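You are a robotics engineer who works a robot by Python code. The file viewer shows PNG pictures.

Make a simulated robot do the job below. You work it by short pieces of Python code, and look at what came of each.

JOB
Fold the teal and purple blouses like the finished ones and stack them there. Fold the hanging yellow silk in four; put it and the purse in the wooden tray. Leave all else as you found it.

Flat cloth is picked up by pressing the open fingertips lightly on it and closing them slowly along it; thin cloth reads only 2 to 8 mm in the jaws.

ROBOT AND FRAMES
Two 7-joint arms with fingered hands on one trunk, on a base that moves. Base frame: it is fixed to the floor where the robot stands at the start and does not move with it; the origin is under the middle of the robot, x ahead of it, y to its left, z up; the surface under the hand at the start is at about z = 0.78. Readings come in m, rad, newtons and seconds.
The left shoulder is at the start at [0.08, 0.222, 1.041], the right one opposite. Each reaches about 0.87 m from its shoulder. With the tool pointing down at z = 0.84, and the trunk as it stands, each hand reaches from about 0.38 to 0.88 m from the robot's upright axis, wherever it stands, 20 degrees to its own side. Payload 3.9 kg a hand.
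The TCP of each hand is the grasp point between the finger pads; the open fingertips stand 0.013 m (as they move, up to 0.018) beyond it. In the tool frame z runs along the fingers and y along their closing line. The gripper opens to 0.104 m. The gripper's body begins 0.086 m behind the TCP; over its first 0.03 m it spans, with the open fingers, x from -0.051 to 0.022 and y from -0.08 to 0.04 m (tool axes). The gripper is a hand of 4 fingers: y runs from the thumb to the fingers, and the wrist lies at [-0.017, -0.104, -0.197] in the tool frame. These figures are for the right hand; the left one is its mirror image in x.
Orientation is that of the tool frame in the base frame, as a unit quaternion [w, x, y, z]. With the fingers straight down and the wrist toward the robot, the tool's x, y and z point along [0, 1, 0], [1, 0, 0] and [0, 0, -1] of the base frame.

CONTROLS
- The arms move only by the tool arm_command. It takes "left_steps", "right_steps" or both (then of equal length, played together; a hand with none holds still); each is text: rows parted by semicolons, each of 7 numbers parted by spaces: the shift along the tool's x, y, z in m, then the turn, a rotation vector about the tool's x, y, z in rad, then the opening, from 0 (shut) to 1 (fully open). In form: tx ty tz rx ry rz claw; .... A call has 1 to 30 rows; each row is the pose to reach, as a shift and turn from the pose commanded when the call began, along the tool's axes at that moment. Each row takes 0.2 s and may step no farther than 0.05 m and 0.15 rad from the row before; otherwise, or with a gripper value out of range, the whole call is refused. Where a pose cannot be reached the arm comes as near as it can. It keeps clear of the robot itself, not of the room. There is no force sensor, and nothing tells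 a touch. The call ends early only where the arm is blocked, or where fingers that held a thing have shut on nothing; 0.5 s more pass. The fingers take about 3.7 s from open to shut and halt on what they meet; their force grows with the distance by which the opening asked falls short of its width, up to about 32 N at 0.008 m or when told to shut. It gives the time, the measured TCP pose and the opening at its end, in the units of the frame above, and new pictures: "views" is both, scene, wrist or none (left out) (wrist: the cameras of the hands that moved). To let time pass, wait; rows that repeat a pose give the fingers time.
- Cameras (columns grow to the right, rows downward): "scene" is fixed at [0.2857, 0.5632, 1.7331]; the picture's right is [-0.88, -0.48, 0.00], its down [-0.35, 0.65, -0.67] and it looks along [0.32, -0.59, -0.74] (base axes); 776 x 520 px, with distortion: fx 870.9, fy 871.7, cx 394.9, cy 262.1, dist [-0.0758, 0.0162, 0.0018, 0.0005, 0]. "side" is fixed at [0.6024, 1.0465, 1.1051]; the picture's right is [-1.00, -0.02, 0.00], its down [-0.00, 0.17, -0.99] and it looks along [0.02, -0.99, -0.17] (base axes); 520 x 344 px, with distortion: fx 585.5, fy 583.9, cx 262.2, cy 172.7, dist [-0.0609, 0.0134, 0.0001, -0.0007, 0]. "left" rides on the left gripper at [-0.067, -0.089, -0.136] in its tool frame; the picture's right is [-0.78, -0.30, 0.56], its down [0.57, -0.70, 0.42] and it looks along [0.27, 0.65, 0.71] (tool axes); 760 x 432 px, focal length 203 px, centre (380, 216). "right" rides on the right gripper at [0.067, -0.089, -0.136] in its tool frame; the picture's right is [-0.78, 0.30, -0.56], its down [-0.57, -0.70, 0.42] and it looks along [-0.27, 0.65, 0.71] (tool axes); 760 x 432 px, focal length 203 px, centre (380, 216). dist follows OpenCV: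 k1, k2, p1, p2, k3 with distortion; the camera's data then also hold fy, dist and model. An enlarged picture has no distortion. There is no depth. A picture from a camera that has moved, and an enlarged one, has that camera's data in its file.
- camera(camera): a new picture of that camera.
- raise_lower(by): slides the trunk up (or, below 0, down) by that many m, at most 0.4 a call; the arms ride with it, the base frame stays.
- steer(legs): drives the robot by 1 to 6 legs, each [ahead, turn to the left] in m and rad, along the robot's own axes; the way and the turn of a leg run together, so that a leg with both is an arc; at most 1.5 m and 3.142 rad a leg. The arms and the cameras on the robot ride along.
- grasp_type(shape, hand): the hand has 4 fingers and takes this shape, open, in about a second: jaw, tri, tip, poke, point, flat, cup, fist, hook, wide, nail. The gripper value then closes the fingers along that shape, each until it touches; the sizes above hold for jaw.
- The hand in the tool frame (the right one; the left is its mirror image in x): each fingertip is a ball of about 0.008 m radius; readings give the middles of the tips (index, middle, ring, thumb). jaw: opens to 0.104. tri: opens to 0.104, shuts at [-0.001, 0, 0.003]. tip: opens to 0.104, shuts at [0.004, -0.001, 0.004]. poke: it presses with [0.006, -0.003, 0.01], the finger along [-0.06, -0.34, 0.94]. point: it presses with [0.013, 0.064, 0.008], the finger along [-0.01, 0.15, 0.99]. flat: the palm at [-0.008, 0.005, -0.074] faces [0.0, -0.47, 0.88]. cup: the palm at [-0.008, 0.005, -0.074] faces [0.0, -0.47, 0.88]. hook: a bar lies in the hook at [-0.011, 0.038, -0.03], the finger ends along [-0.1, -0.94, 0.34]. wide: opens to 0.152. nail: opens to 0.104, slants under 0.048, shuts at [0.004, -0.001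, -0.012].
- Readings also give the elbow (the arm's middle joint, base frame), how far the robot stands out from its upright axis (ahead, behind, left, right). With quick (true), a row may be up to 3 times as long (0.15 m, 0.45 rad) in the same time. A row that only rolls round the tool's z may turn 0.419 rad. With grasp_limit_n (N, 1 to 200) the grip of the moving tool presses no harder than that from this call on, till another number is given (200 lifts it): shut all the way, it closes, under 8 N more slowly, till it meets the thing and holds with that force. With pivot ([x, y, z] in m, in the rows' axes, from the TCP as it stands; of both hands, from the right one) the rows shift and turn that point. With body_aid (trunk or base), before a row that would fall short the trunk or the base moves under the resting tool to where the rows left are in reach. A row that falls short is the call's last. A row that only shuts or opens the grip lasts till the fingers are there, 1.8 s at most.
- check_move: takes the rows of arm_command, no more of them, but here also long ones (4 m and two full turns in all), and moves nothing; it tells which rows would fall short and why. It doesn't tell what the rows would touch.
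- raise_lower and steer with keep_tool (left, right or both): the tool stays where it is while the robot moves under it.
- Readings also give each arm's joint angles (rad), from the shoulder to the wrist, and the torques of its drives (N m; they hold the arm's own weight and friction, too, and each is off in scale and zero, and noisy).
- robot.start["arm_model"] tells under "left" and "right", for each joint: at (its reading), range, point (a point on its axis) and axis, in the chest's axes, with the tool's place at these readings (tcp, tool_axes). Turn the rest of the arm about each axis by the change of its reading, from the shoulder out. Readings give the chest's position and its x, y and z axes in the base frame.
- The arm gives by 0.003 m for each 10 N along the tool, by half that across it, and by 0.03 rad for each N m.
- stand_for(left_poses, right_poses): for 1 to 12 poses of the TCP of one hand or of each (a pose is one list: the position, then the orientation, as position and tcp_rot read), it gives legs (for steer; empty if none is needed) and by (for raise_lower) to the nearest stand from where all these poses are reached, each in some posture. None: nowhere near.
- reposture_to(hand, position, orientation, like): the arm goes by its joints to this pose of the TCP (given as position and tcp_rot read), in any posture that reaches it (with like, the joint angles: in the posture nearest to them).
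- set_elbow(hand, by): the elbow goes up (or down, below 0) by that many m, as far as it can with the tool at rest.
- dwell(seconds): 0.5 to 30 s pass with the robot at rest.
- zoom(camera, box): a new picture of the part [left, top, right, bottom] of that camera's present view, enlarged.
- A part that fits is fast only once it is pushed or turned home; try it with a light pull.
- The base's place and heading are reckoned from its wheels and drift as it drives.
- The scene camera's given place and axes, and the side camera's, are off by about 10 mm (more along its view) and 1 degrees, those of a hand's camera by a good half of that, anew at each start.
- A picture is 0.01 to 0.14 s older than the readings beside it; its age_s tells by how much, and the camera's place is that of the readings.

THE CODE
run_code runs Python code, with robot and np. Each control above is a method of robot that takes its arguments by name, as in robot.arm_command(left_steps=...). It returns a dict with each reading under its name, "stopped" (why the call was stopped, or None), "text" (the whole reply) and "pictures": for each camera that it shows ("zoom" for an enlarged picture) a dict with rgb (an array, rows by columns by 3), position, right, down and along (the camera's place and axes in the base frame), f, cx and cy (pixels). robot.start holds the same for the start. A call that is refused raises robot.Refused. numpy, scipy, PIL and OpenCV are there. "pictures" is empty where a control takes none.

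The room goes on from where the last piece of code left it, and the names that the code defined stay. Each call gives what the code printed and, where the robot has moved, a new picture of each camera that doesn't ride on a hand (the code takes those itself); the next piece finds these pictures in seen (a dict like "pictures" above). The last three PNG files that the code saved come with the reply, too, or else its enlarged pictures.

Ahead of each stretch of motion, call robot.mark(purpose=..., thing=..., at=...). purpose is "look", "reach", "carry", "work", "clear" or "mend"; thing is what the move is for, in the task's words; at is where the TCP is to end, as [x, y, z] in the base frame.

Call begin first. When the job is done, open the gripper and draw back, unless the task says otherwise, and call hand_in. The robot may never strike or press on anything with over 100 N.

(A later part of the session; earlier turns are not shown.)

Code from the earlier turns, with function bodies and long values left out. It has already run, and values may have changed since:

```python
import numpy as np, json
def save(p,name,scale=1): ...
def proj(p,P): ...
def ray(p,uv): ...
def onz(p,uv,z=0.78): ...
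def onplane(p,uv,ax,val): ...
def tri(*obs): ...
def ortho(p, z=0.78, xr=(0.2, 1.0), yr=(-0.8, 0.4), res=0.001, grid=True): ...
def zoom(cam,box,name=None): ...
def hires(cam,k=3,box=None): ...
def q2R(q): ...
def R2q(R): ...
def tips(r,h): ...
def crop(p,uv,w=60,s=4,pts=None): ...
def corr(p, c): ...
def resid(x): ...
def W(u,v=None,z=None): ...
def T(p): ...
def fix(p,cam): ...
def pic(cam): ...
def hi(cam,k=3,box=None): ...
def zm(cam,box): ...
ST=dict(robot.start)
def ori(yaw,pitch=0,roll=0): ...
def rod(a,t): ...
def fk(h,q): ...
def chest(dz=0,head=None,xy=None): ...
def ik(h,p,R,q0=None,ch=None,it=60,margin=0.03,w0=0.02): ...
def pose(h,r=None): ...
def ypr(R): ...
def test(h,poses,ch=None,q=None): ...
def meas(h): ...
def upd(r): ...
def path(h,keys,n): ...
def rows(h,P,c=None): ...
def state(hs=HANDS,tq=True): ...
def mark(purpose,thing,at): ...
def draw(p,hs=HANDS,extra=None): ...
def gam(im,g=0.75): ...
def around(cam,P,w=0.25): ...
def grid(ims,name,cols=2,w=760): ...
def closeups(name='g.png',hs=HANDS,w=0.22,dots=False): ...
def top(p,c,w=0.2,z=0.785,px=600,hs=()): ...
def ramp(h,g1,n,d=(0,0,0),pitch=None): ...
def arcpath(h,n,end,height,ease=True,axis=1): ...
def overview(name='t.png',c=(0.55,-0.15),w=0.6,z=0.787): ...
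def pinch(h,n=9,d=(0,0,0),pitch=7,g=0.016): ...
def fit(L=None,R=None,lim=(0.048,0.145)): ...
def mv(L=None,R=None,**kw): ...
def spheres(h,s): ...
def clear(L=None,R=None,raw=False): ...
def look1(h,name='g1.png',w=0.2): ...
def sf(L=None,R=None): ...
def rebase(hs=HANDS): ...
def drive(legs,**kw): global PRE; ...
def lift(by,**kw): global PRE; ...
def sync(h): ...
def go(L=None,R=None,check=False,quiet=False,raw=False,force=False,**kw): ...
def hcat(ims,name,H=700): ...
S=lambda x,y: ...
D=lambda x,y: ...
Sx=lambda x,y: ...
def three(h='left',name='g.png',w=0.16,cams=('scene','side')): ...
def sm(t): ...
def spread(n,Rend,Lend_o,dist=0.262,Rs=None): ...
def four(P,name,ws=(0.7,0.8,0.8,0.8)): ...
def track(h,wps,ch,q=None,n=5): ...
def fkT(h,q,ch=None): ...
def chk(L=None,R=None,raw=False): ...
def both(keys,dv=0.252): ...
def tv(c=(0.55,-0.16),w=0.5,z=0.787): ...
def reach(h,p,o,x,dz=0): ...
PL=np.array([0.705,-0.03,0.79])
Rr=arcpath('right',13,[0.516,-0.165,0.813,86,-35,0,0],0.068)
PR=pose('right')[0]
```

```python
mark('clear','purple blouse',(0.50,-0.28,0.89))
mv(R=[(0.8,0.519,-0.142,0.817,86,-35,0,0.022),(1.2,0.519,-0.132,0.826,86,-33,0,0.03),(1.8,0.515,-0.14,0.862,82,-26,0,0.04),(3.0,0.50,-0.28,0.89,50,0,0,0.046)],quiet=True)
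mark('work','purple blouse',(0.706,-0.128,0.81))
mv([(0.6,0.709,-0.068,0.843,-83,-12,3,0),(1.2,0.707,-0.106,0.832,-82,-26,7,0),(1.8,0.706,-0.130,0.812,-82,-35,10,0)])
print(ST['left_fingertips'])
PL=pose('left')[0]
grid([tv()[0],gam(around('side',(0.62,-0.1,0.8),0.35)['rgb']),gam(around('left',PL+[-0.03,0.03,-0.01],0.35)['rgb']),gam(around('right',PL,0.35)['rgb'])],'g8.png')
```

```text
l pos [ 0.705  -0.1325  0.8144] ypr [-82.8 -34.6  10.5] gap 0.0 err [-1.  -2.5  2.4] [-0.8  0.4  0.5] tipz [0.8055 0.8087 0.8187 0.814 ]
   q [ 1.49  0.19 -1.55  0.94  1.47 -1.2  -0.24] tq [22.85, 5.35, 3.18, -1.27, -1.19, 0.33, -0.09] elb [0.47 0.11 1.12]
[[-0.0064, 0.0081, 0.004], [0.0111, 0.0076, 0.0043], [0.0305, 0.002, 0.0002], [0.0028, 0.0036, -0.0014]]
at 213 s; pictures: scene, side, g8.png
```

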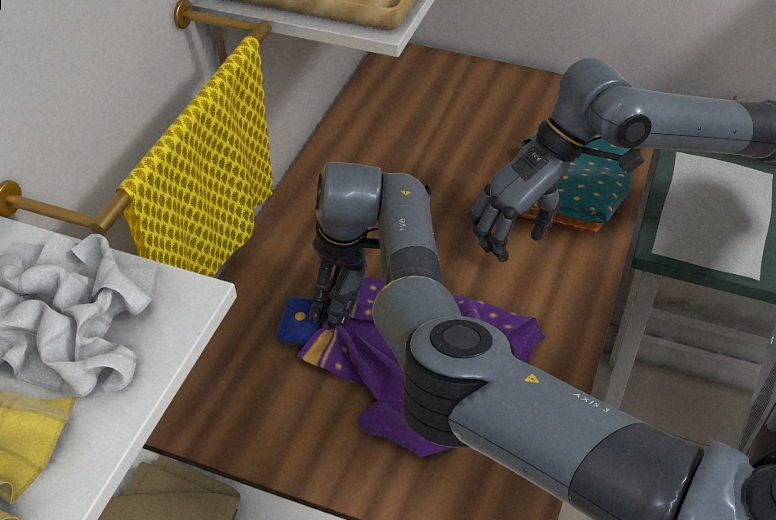

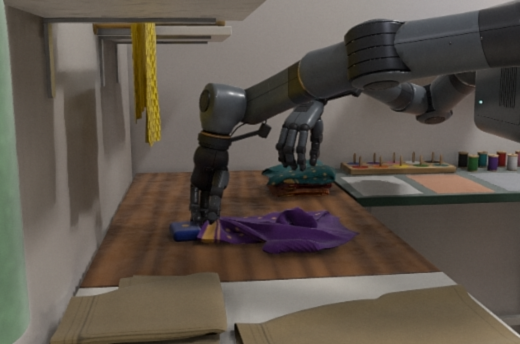

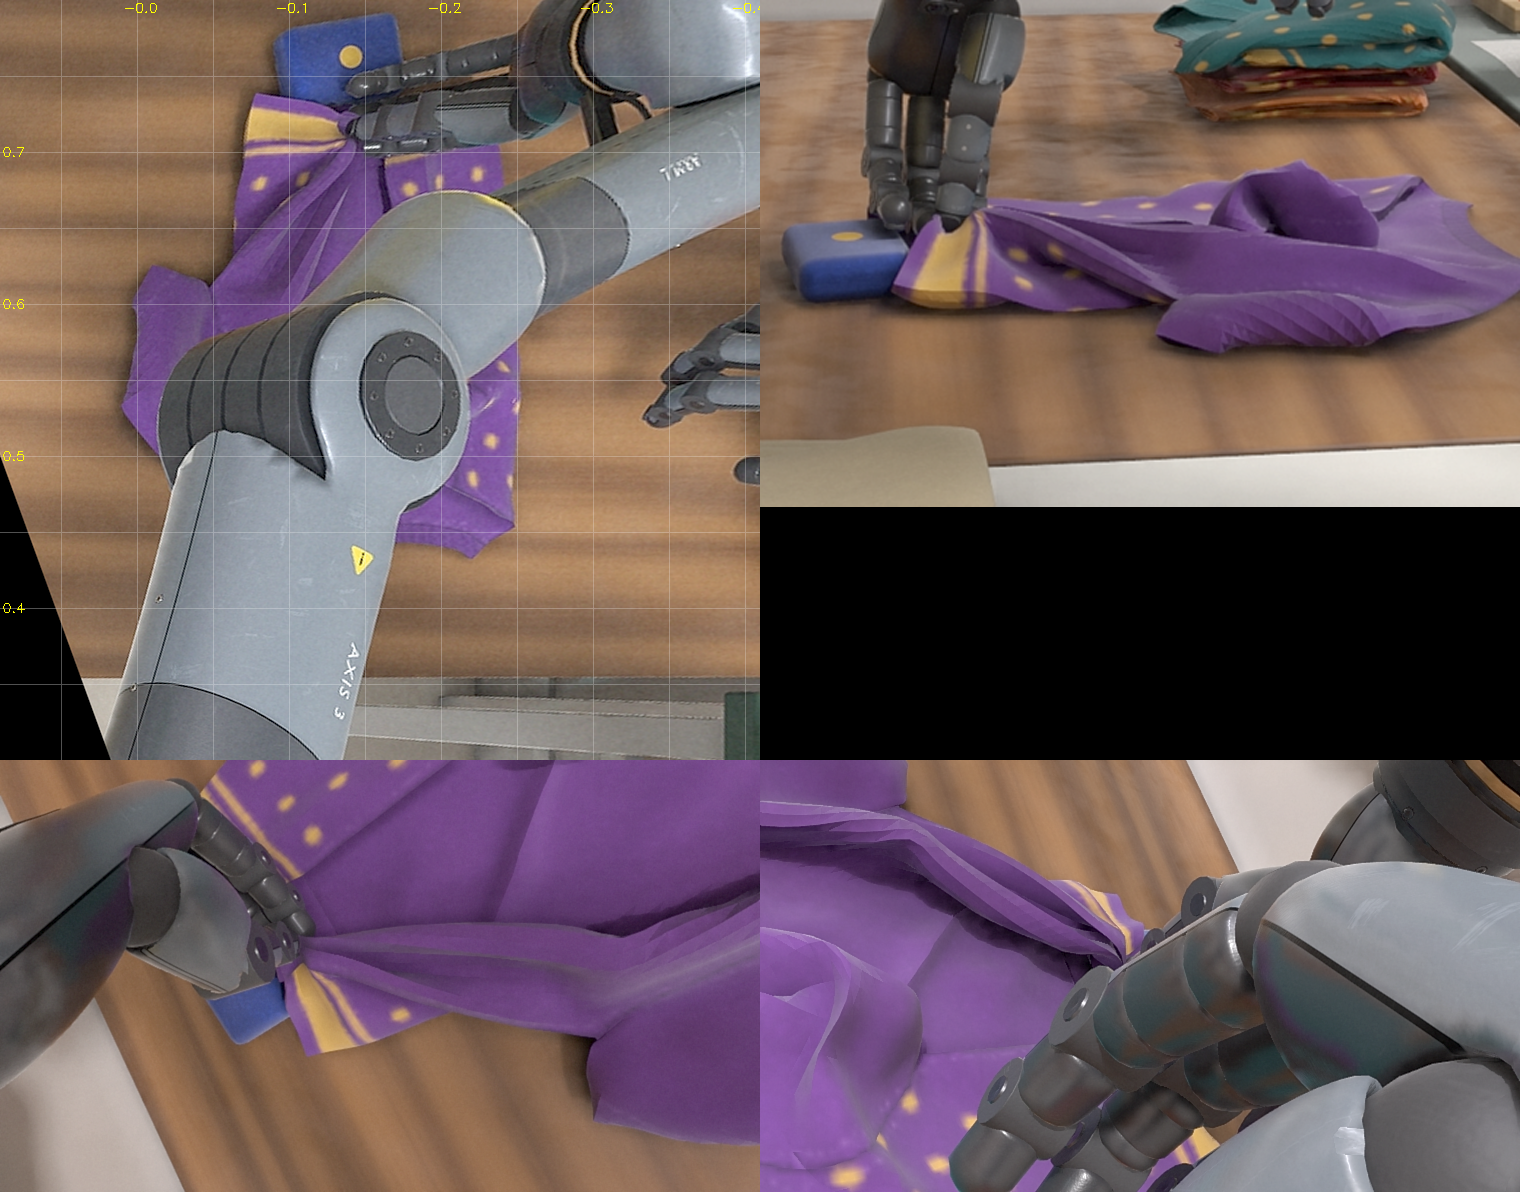

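```python
mark('clear','purple blouse',(0.70,-0.135,0.86))
mv([(0.8,0.705,-0.134,0.818,-82,-34,10,0.022),(1.2,0.703,-0.141,0.828,-82,-32,10,0.03),(1.8,0.69,-0.13,0.86,-84,-26,8,0.044)],quiet=True)
mark('reach','purple blouse',(0.545,-0.012,0.795))
mv([(1.0,0.61,-0.055,0.865,-92,-8,3,0.046),(2.0,0.546,-0.012,0.838,-98,4,0,0.046)])
PL=np.array([0.546,-0.012,0.79])
pl=around('left',PL,0.3); a,s=tv()
grid([a,top(pl,(0.54,-0.03),0.2,0.792,760,['left']),gam(around('side',(0.57,-0.1,0.8),0.4)['rgb']),gam(pl['rgb'])],'g9.png')
```

```text
l pos [ 0.5459 -0.013   0.838 ] ypr [-98.4   4.4   0.5] gap 0.0452 err [-0.1 -1.   0. ] [-0.4  0.4  0.5] tipz [0.8356 0.8359 0.8402 0.8326]
   q [ 1.07  1.18 -1.28  2.1   1.78 -0.73 -0.65] tq [16.96, 5.63, 4.45, 0.6, -0.53, 0.84, -0.02] elb [0.41 0.39 1.13]
at 217 s; pictures: scene, side, g9.png
```

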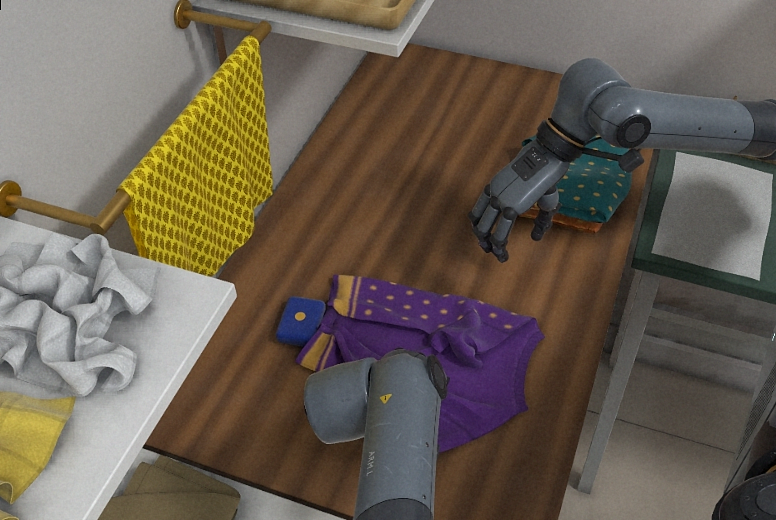

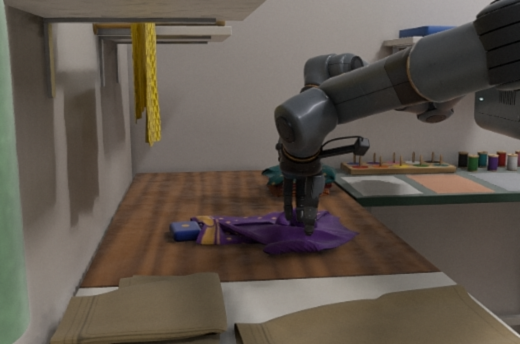

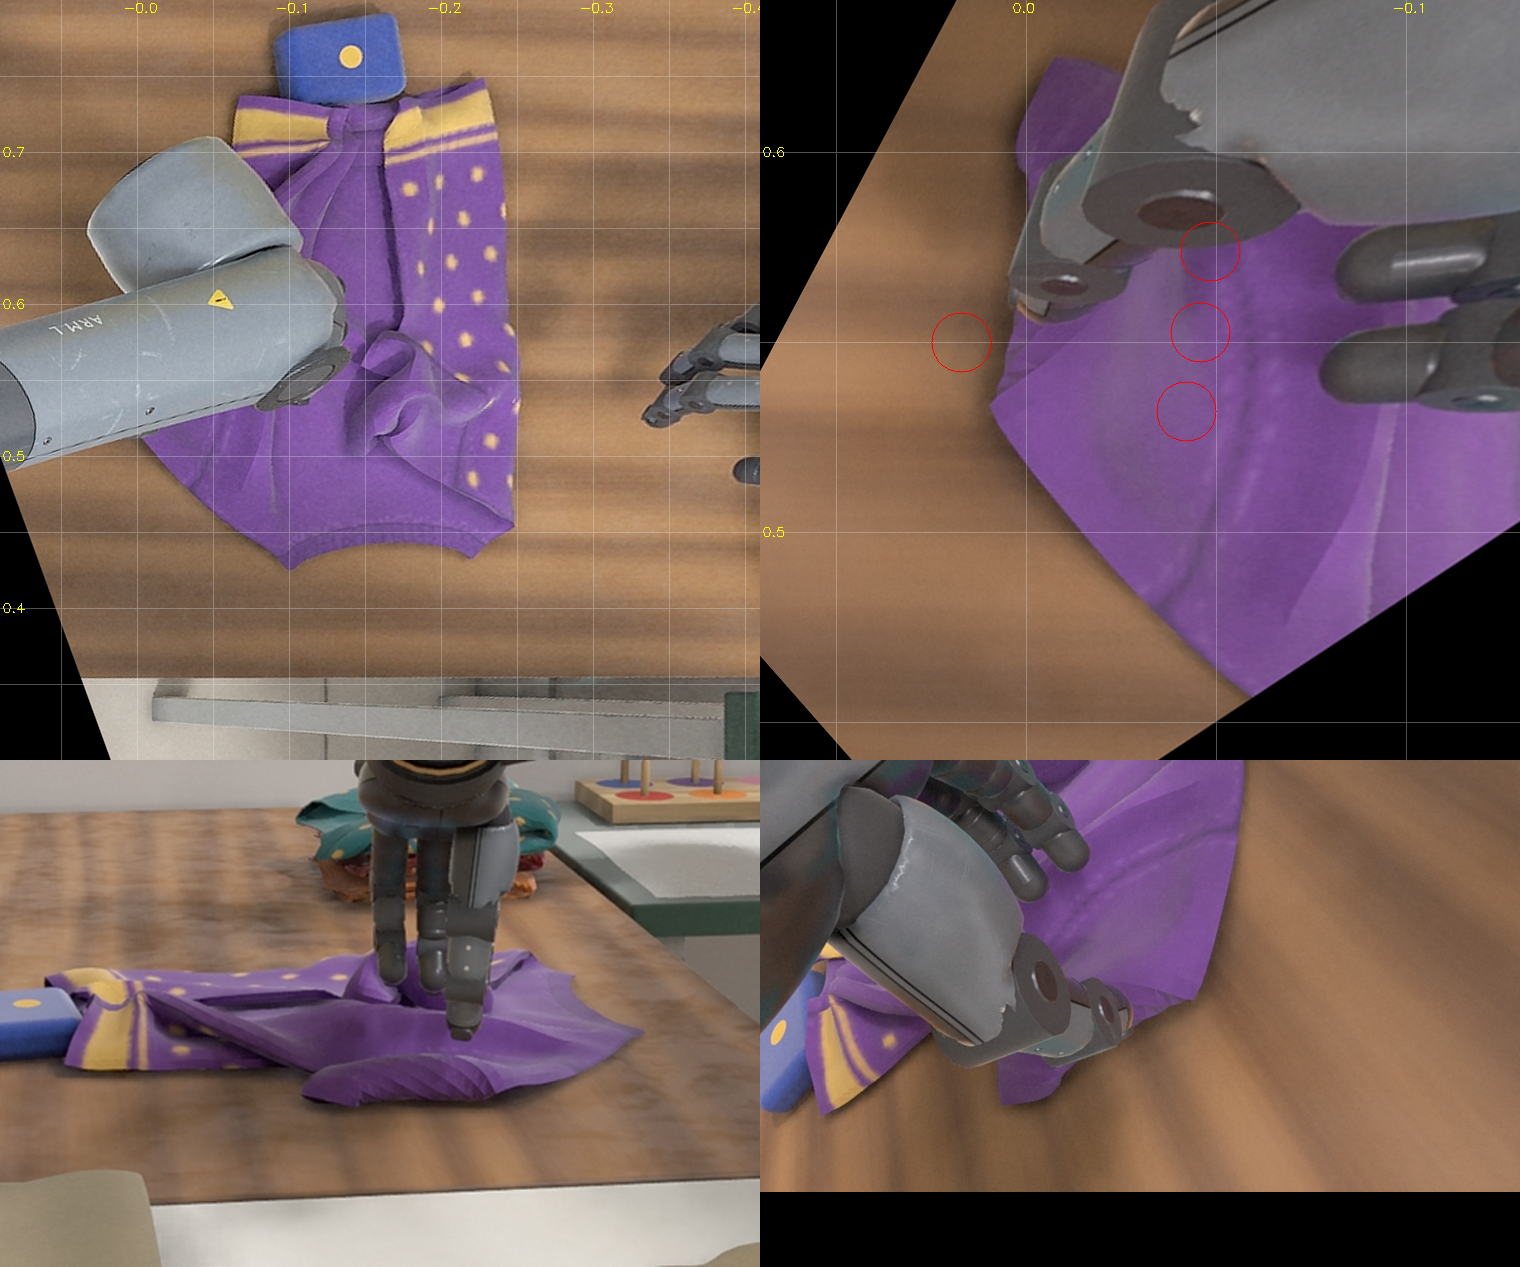

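```python
go([(0.8,0.546,-0.011,0.7955,-98,7,0,0.046)])
go(pinch('left',6,(0,0,0),9),raw=True)
print(ST['left_fingertips'])
PB=np.array([0.545,-0.165,0.80])
grid([gam(around('left',pose('left')[0],0.2)['rgb']),gam(around('scene',PB,0.2)['rgb']),gam(around('right',PB,0.22)['rgb']),gam(around('left',PB,0.22)['rgb'])],'g1.png')
```

```text
l pos [ 0.5471 -0.0122  0.8007] ypr [-98.7   7.    0.5] gap 0.0458 err [ 1.1 -1.2  5.2] [-0.7  0.   0.5] tipz [0.7997 0.8    0.8044 0.7939]
   q [ 0.99  1.13 -1.28  2.03  1.81 -0.68 -0.78] tq [11.31, 5.08, 1.51, -0.08, -0.62, 0.16, -0.28] elb [0.4  0.39 1.1 ]
l pos [ 0.547  -0.0125  0.797 ] ypr [-98.7   9.4   0.5] gap 0.0089 err [ 1.  -1.5  1.5] [-0.7  0.4  0.5] tipz [0.7952 0.7951 0.7968 0.7973]
   q [ 0.95  1.14 -1.25  2.02  1.86 -0.67 -0.84] tq [14.03, 6.51, 3.71, 0.46, -0.53, 0.3, -0.08] elb [0.4  0.39 1.1 ]
[[-0.0079, 0.013, 0.0039], [0.0109, 0.0122, 0.004], [0.0297, 0.007, 0.0016], [-0.0014, -0.0023, -0.0007]]
at 221 s; pictures: scene, side, g1.png
```

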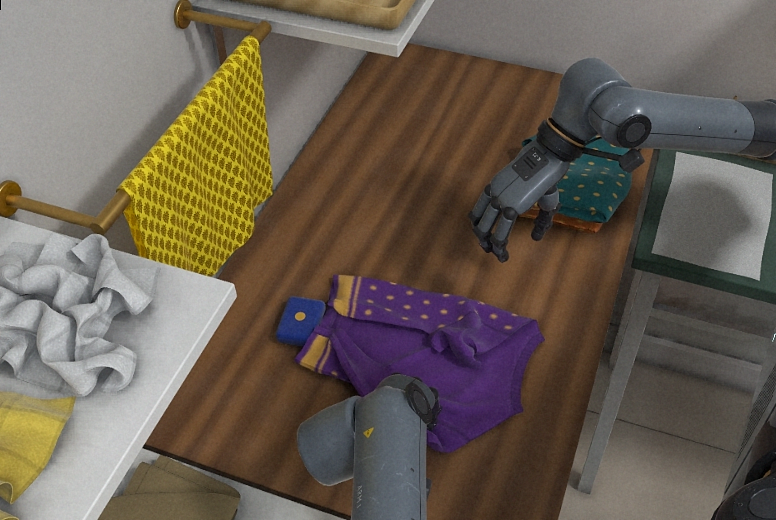

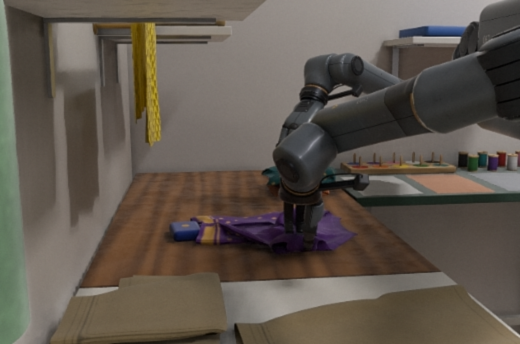

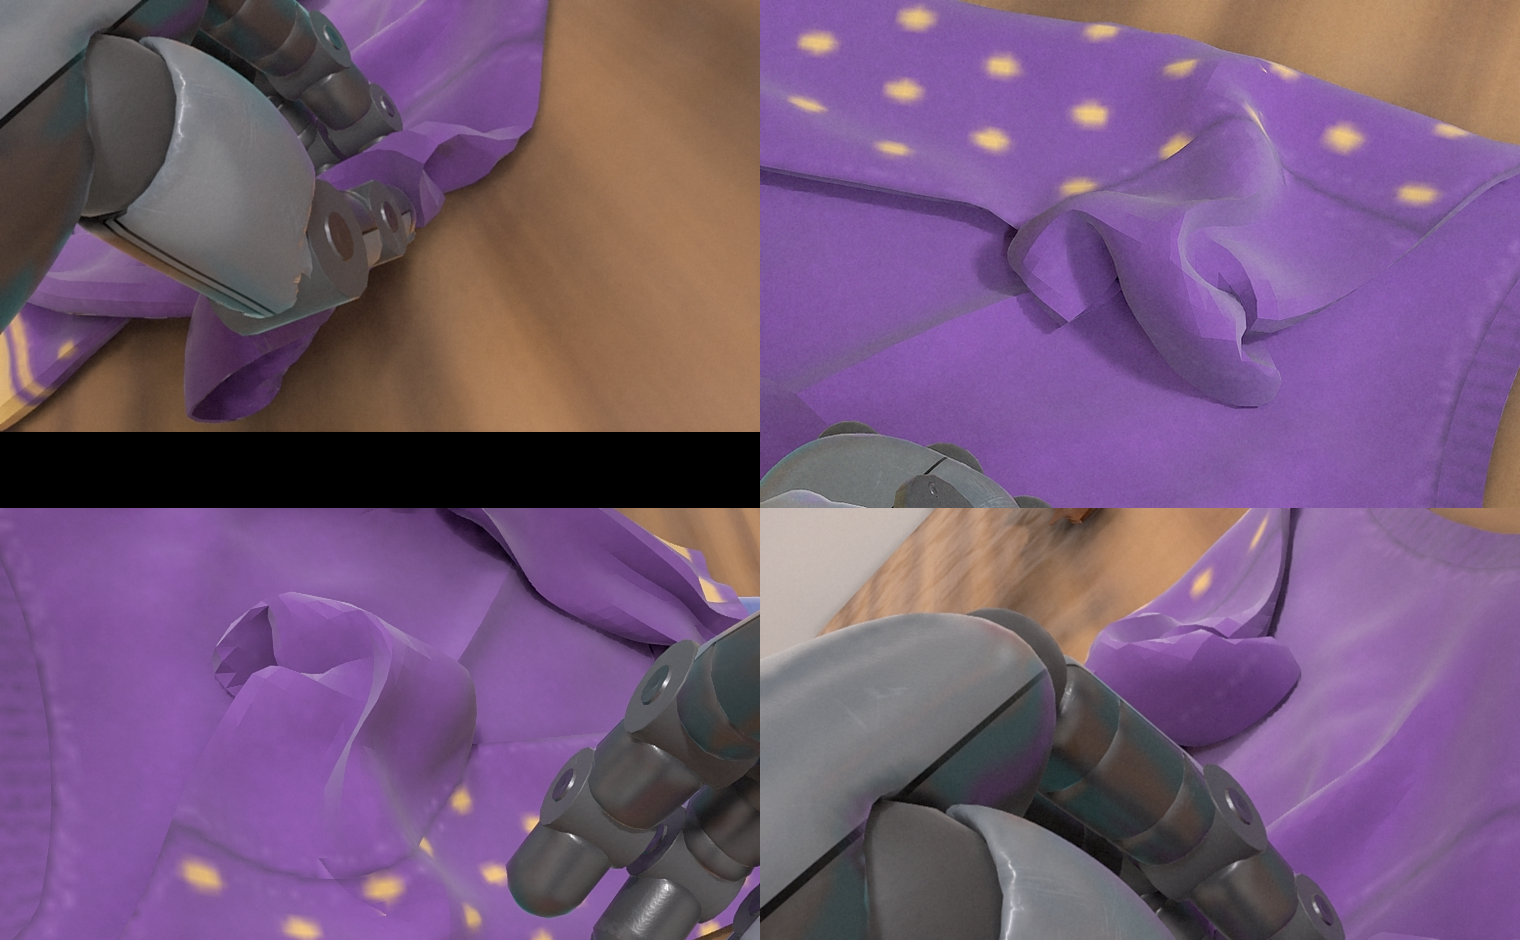

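```python
mark('work','purple blouse',(0.533,-0.135,0.806))
R=[(1.2,0.53,-0.235,0.826,86,14,0,0.016),(1.7,0.532,-0.195,0.809,88,16,0,0.016),(2.6,0.532,-0.135,0.806,88,16,0,0.016),(3.0,0.53,-0.135,0.83,86,14,0,0.016),(4.2,0.49,-0.29,0.88,50,4,0,0.046)]
clear(None,R); mv(R=R)
grid([tv()[0],gam(around('scene',PB,0.25)['rgb']),gam(around('right',PB,0.3)['rgb']),gam(around('left',PB,0.22)['rgb'])],'g2.png')
```

```text
hand-hand clearance mm [191, 186, 179, 173, 166, 154, 139, 121, 105, 87, 71, 58, 53, 55, 56, 68, 94, 129, 165, 193, 204]
r pos [ 0.4885 -0.2896  0.8806] ypr [49.8  4.   0.2] gap 0.0441 err [-1.5  0.4  0.6] [-0.2  0.   0.2] tipz [0.8787 0.8789 0.8822 0.8757]
   q [-0.07  1.04 -0.02  2.35  1.35 -1.19 -0.33] tq [7.99, 9.1, 5.01, 3.12, -0.69, 0.74, 0.11] elb [ 0.1  -0.49  1.  ]
at 226 s; pictures: scene, side, g2.png
```

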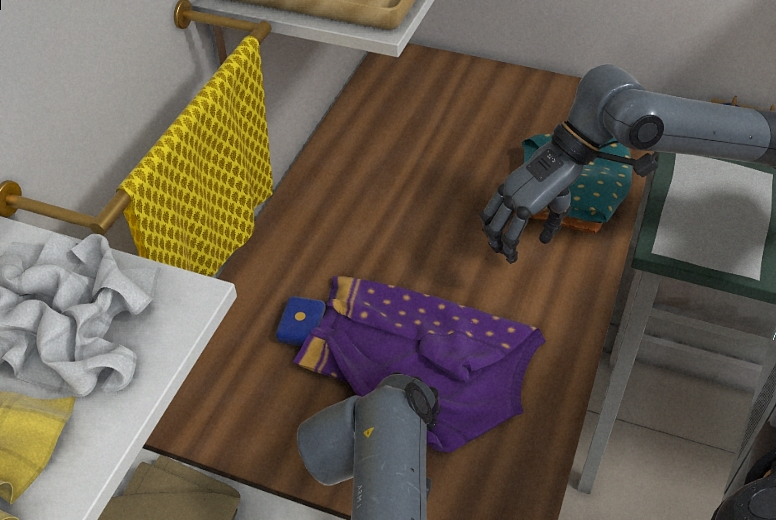

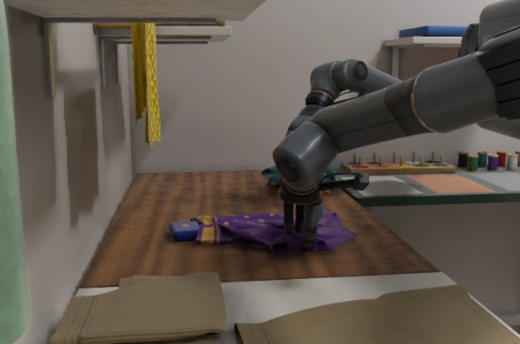

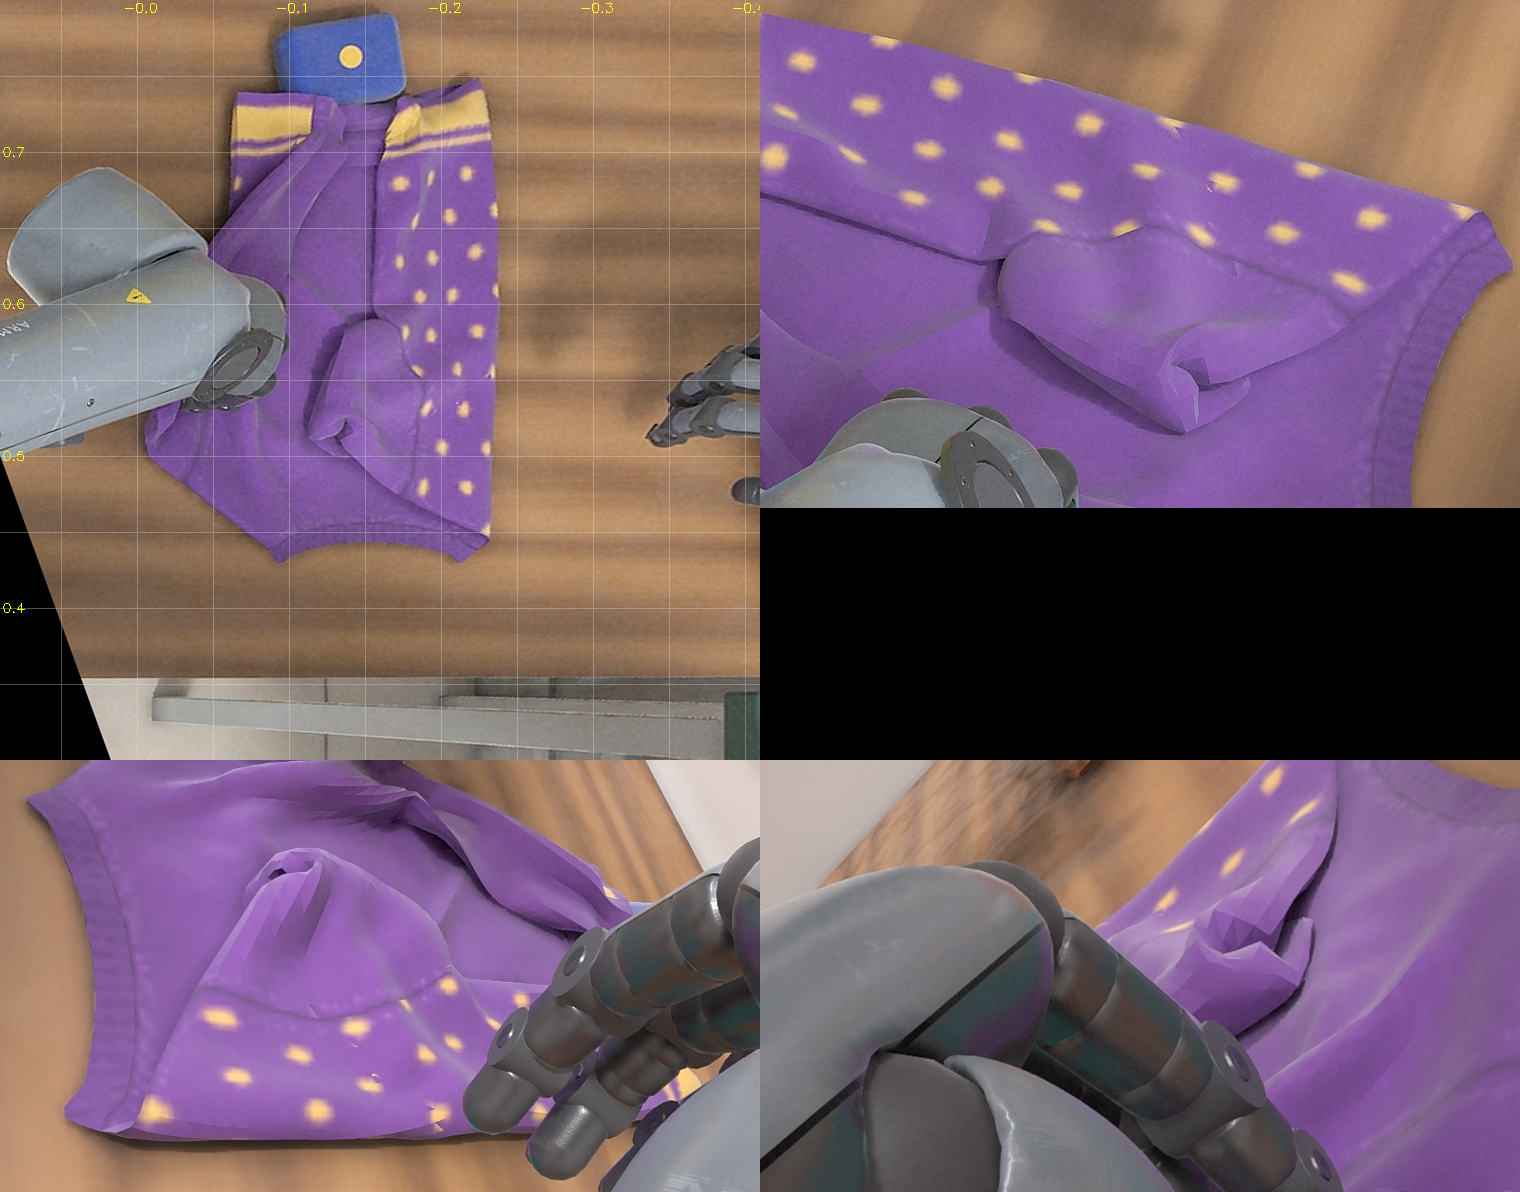

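```python
mark('work','purple blouse',(0.527,-0.15,0.822))
go(arcpath('left',13,[0.526,-0.152,0.823,-84,-35,0,0],0.064),raw=True)
print(ST['left_fingertips'])
PL=pose('left')[0]
grid([tv()[0],gam(around('side',(0.57,-0.12,0.8),0.4)['rgb']),gam(around('left',PL+[0.02,0.04,-0.02],0.35)['rgb']),gam(around('right',PL,0.35)['rgb'])],'g3.png')
```

```text
l pos [ 0.5253 -0.1531  0.8241] ypr [-84.7 -34.7   0.2] gap 0.0049 err [-0.7 -1.1  1.1] [-0.7  0.3  0.2] tipz [0.8135 0.815  0.8205 0.826 ]
   q [ 1.49  0.39 -1.53  1.62  1.5  -1.27  0.19] tq [18.58, 3.84, 4.93, -0.76, -0.8, 0.1, -0.18] elb [0.48 0.16 1.14]
[[-0.0079, 0.013, 0.0039], [0.0108, 0.0099, 0.0043], [0.0296, 0.005, 0.001], [-0.0014, -0.0023, -0.0007]]
at 229 s; pictures: scene, side, g3.png
```

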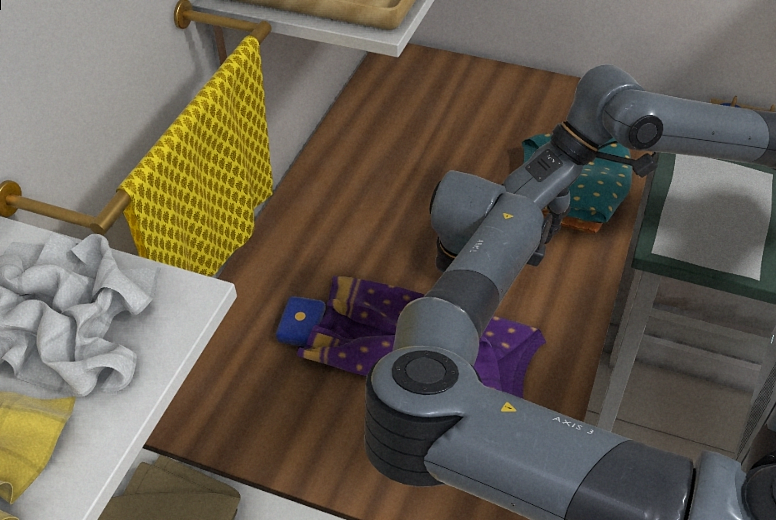

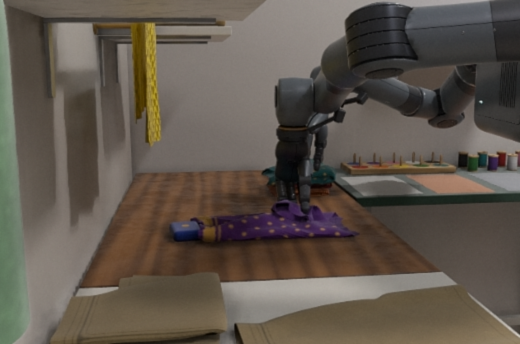

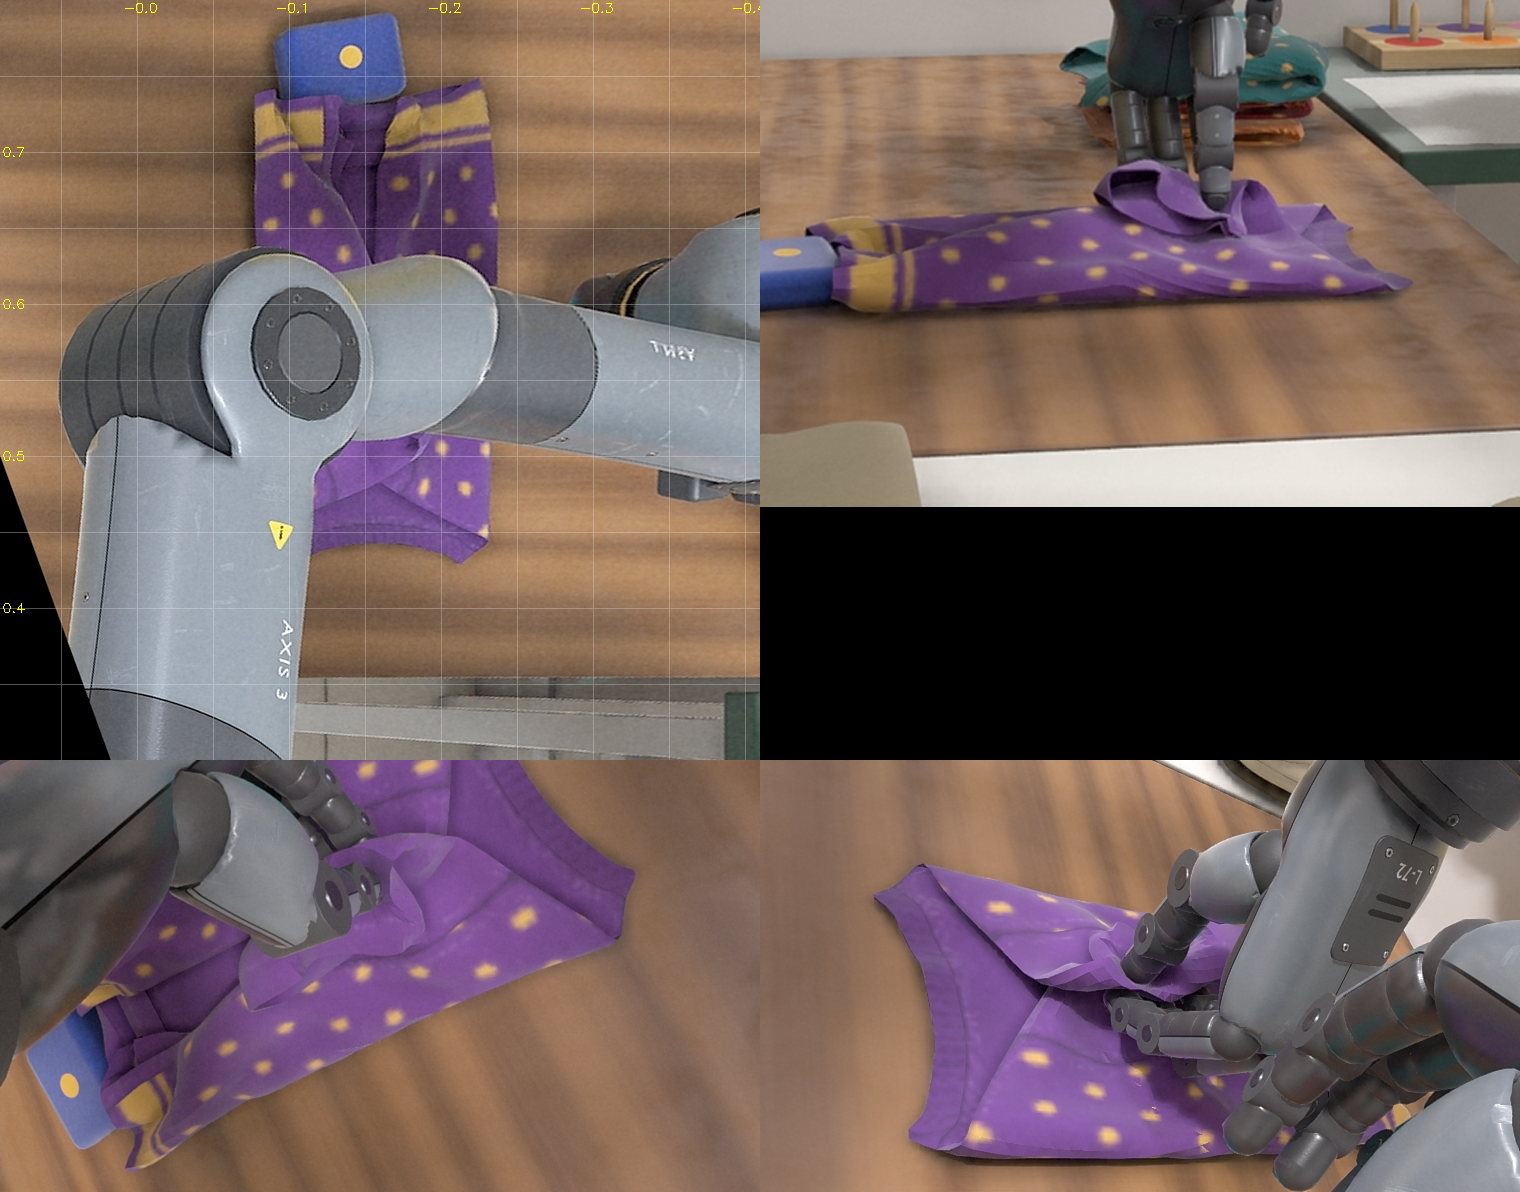

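```python
mark('clear','purple blouse',(0.52,-0.17,0.86))
L=[(0.6,0.526,-0.160,0.826,-84,-28,0,0.016),(1.2,0.526,-0.176,0.822,-84,-12,0,0.03),(1.6,0.525,-0.186,0.823,-84,-8,0,0.034),(2.1,0.52,-0.18,0.855,-78,-4,0,0.044),(3.2,0.49,-0.08,0.86,-35,4,0,0.046)]
R=[(1.2,0.49,-0.31,0.88,45,4,0,0.046),(2.1,0.49,-0.31,0.88,40,4,0,0.046),(3.2,0.49,-0.28,0.86,25,4,0,0.046)]
clear(L,R); mv(L,R)
grid([tv()[0],gam(around('side',(0.57,-0.12,0.8),0.4)['rgb'])],'g4.png')
for x,dz in [(0.078,0),(0.078,0.06),(0.04,0.03),(0.02,0)]:
    print(x,dz)
    print(' R',reach('right',(0.452,-0.214,0.79),(15,5,8),x,dz),reach('right',(0.68,-0.214,0.825),(15,-35,10),x,dz))
    print(' L',reach('left',(0.452,-0.094,0.795),(-15,5,-8),x,dz),reach('left',(0.68,-0.094,0.825),(-15,-35,-10),x,dz))
```

```text
hand-hand clearance mm [19, 21, 25, 31, 32, 32, 28, 26, 25, 29, 35, 47, 66, 88, 107, 115]
l pos [ 0.4894 -0.0799  0.8603] ypr [-35.7   4.7  -0.4] gap 0.0458 err [-0.6  0.1  0.3] [-0.7  0.7 -0.4] tipz [0.859  0.8591 0.8624 0.8551]
   q [ 0.94  0.94 -1.43  2.43  0.31 -1.25  1.36] tq [13.06, 3.9, 3.82, 2.94, -1.73, 0.23, -0.1] elb [0.42 0.35 1.05]
r pos [ 0.4891 -0.2792  0.8597] ypr [24.8  3.7  0.4] gap 0.0445 err [-0.9  0.8 -0.3] [-0.2 -0.3  0.4] tipz [0.8576 0.8578 0.861  0.8549]
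   q [-0.16  0.96 -0.16  2.47  0.8  -1.14  0.22] tq [6.14, 6.73, 4.64, 3.84, -1.04, 0.91, 0.0] elb [ 0.07 -0.47  0.97]
0.078 0
 R (np.float64(0.0), array([-0.23,  1.06, -0.55,  2.47,  0.32, -0.87,  0.73]), array([ 0.05, -0.48,  0.98])) (np.float64(0.0), array([ 1.02,  0.49, -0.77,  1.12,  1.17, -1.59,  0.25]), array([ 0.38, -0.35,  1.03]))
 L (np.float64(0.0), array([ 0.24,  0.52, -1.2 ,  2.26, -0.25, -1.47,  1.28]), array([0.27, 0.3 , 0.88])) (np.float64(0.0), array([ 1.03,  0.29, -0.77,  1.15,  1.01, -1.58,  0.69]), array([0.45, 0.18, 1.02]))
0.078 0.06
 R (np.float64(0.0), array([-0.23,  0.98, -0.66,  2.31,  0.2 , -0.75,  0.72]), array([ 0.05, -0.46,  1.02])) (np.float64(0.0), array([ 0.99,  0.43, -0.82,  0.99,  1.14, -1.48,  0.18]), array([ 0.38, -0.33,  1.08]))
 L (np.float64(0.0), array([ 0.13,  0.5 , -1.2 ,  2.1 , -0.35, -1.29,  1.29]), array([0.24, 0.31, 0.94])) (np.float64(0.0), array([ 0.99,  0.23, -0.82,  1.02,  0.98, -1.46,  0.63]), array([0.44, 0.17, 1.06]))
0.04 0.03
 R (np.float64(0.0), array([-0.1 ,  0.99, -0.62,  2.31,  0.35, -0.83,  0.68]), array([ 0.05, -0.47,  0.99])) (np.float64(0.0), array([ 1.19,  0.3 , -0.83,  0.6 ,  1.2 , -1.46,  0.02]), array([ 0.37, -0.28,  1.09]))
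 L (np.float64(0.0), array([ 0.25,  0.49, -1.14,  2.11, -0.21, -1.34,  1.25]), array([0.24, 0.3 , 0.91])) (np.float64(0.0), array([ 1.17,  0.15, -0.81,  0.71,  1.06, -1.43,  0.5 ]), array([0.42, 0.13, 1.07]))
0.02 0
 R (np.float64(0.0), array([-0.03,  1.  , -0.58,  2.33,  0.46, -0.9 ,  0.67]), array([ 0.05, -0.47,  0.97])) (np.float64(0.008), array([ 1.42,  0.18, -1.17,  0.2 ,  1.6 , -1.4 , -0.15]), array([ 0.36, -0.26,  1.1 ]))
 L (np.float64(0.0), array([ 0.33,  0.49, -1.1 ,  2.14, -0.11, -1.4 ,  1.23]), array([0.24, 0.3 , 0.89])) (np.float64(0.0), array([ 1.43,  0.08, -1.2 ,  0.36,  1.56, -1.33,  0.38]), array([0.4 , 0.09, 1.1 ]))
at 234 s; pictures: scene, side, g4.png
```

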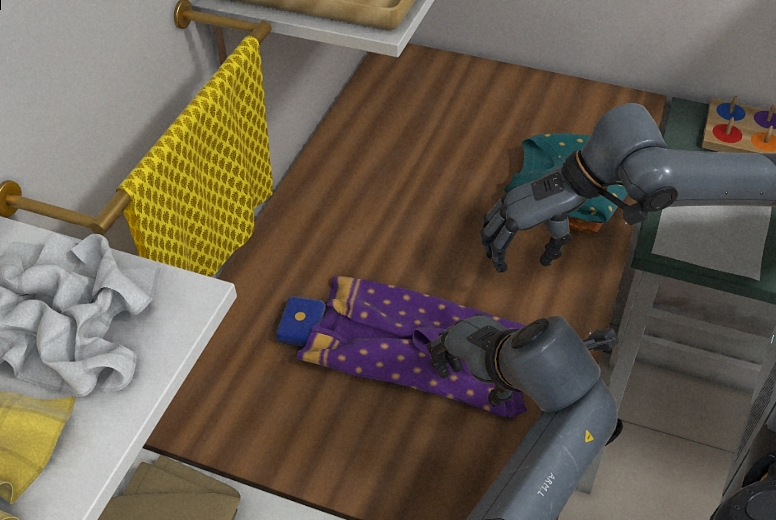

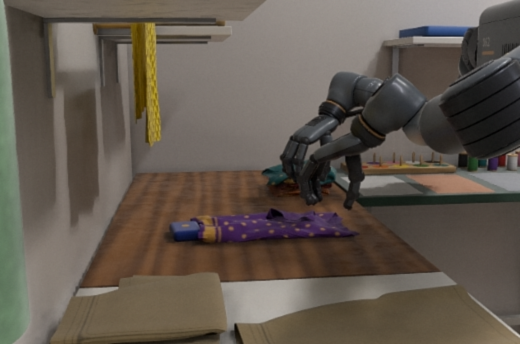

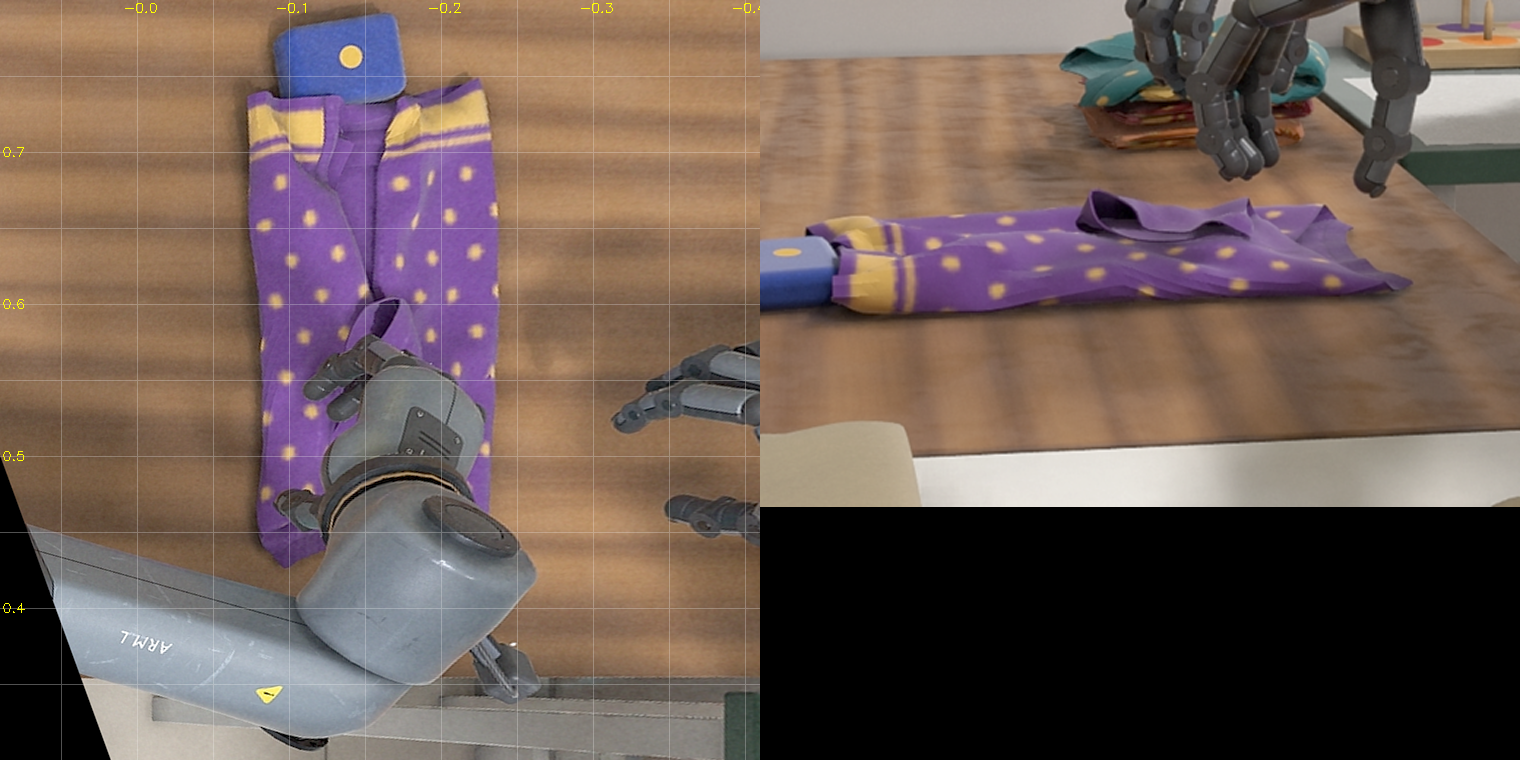

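```python
mark('reach','purple blouse',(0.448,-0.156,0.792))
lift(0.05,keep_tool='both')
L=[(1.4,0.447,-0.101,0.822,-17,4,-8,0.046)]; R=[(1.4,0.448,-0.212,0.82,17,4,8,0.046)]
clear(L,R); mv(L,R)
PL=np.array([0.447,-0.10,0.79]); PR=np.array([0.448,-0.21,0.79])
pl=around('left',PL,0.3); pr=around('right',PR,0.3)
grid([top(pl,(0.45,-0.11),0.16,0.787,760,['left']),top(pr,(0.45,-0.20),0.16,0.787,760,['right'])],'g5.png')
```

```text
None [0.077, 0.0005, 1.1887]
l pos [ 0.4891 -0.0799  0.8593] ypr [-35.6   4.7  -0.4] gap 0.0458 err [-0.9  0.1 -0.7] [-0.6  0.7 -0.4] tipz [0.858  0.8581 0.8614 0.8541]
   q [ 0.87  0.9  -1.51  2.33  0.17 -1.18  1.39] tq [13.54, 3.01, 3.76, 3.41, -1.57, 0.21, -0.1] elb [0.41 0.35 1.08]
r pos [ 0.4885 -0.2796  0.8596] ypr [24.8  3.7  0.4] gap 0.0445 err [-1.5  0.4 -0.4] [-0.2 -0.3  0.4] tipz [0.8575 0.8577 0.8609 0.8548]
   q [-0.21  0.92 -0.26  2.39  0.7  -1.04  0.17] tq [5.85, 6.91, 4.53, 4.82, -1.04, 0.79, 0.11] elb [ 0.06 -0.46  1.01]
hand-hand clearance mm [111, 102, 89, 73, 52, 38, 32]
l pos [ 0.4464 -0.1009  0.8226] ypr [-17.5   4.4  -8.5] gap 0.0458 err [-0.6  0.1  0.6] [-0.5  0.4 -0.5] tipz [0.8226 0.8196 0.82   0.8175]
   q [ 0.68  0.71 -1.54  2.25 -0.07 -1.39  1.7 ] tq [11.63, 1.02, 2.5, 4.3, -1.59, 0.01, -0.09] elb [0.38 0.32 1.01]
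r pos [ 0.4479 -0.2111  0.8202] ypr [16.6  3.8  8.1] gap 0.0445 err [-0.1  0.9  0.2] [-0.4 -0.2  0.1] tipz [0.8196 0.8169 0.8173 0.8154]
   q [-0.34  0.73 -0.44  2.43  0.36 -1.01  0.37] tq [3.7, 3.69, 2.91, 5.67, -1.05, 0.92, -0.01] elb [ 0.02 -0.41  0.97]
at 237 s; pictures: scene, side, g5.png
```

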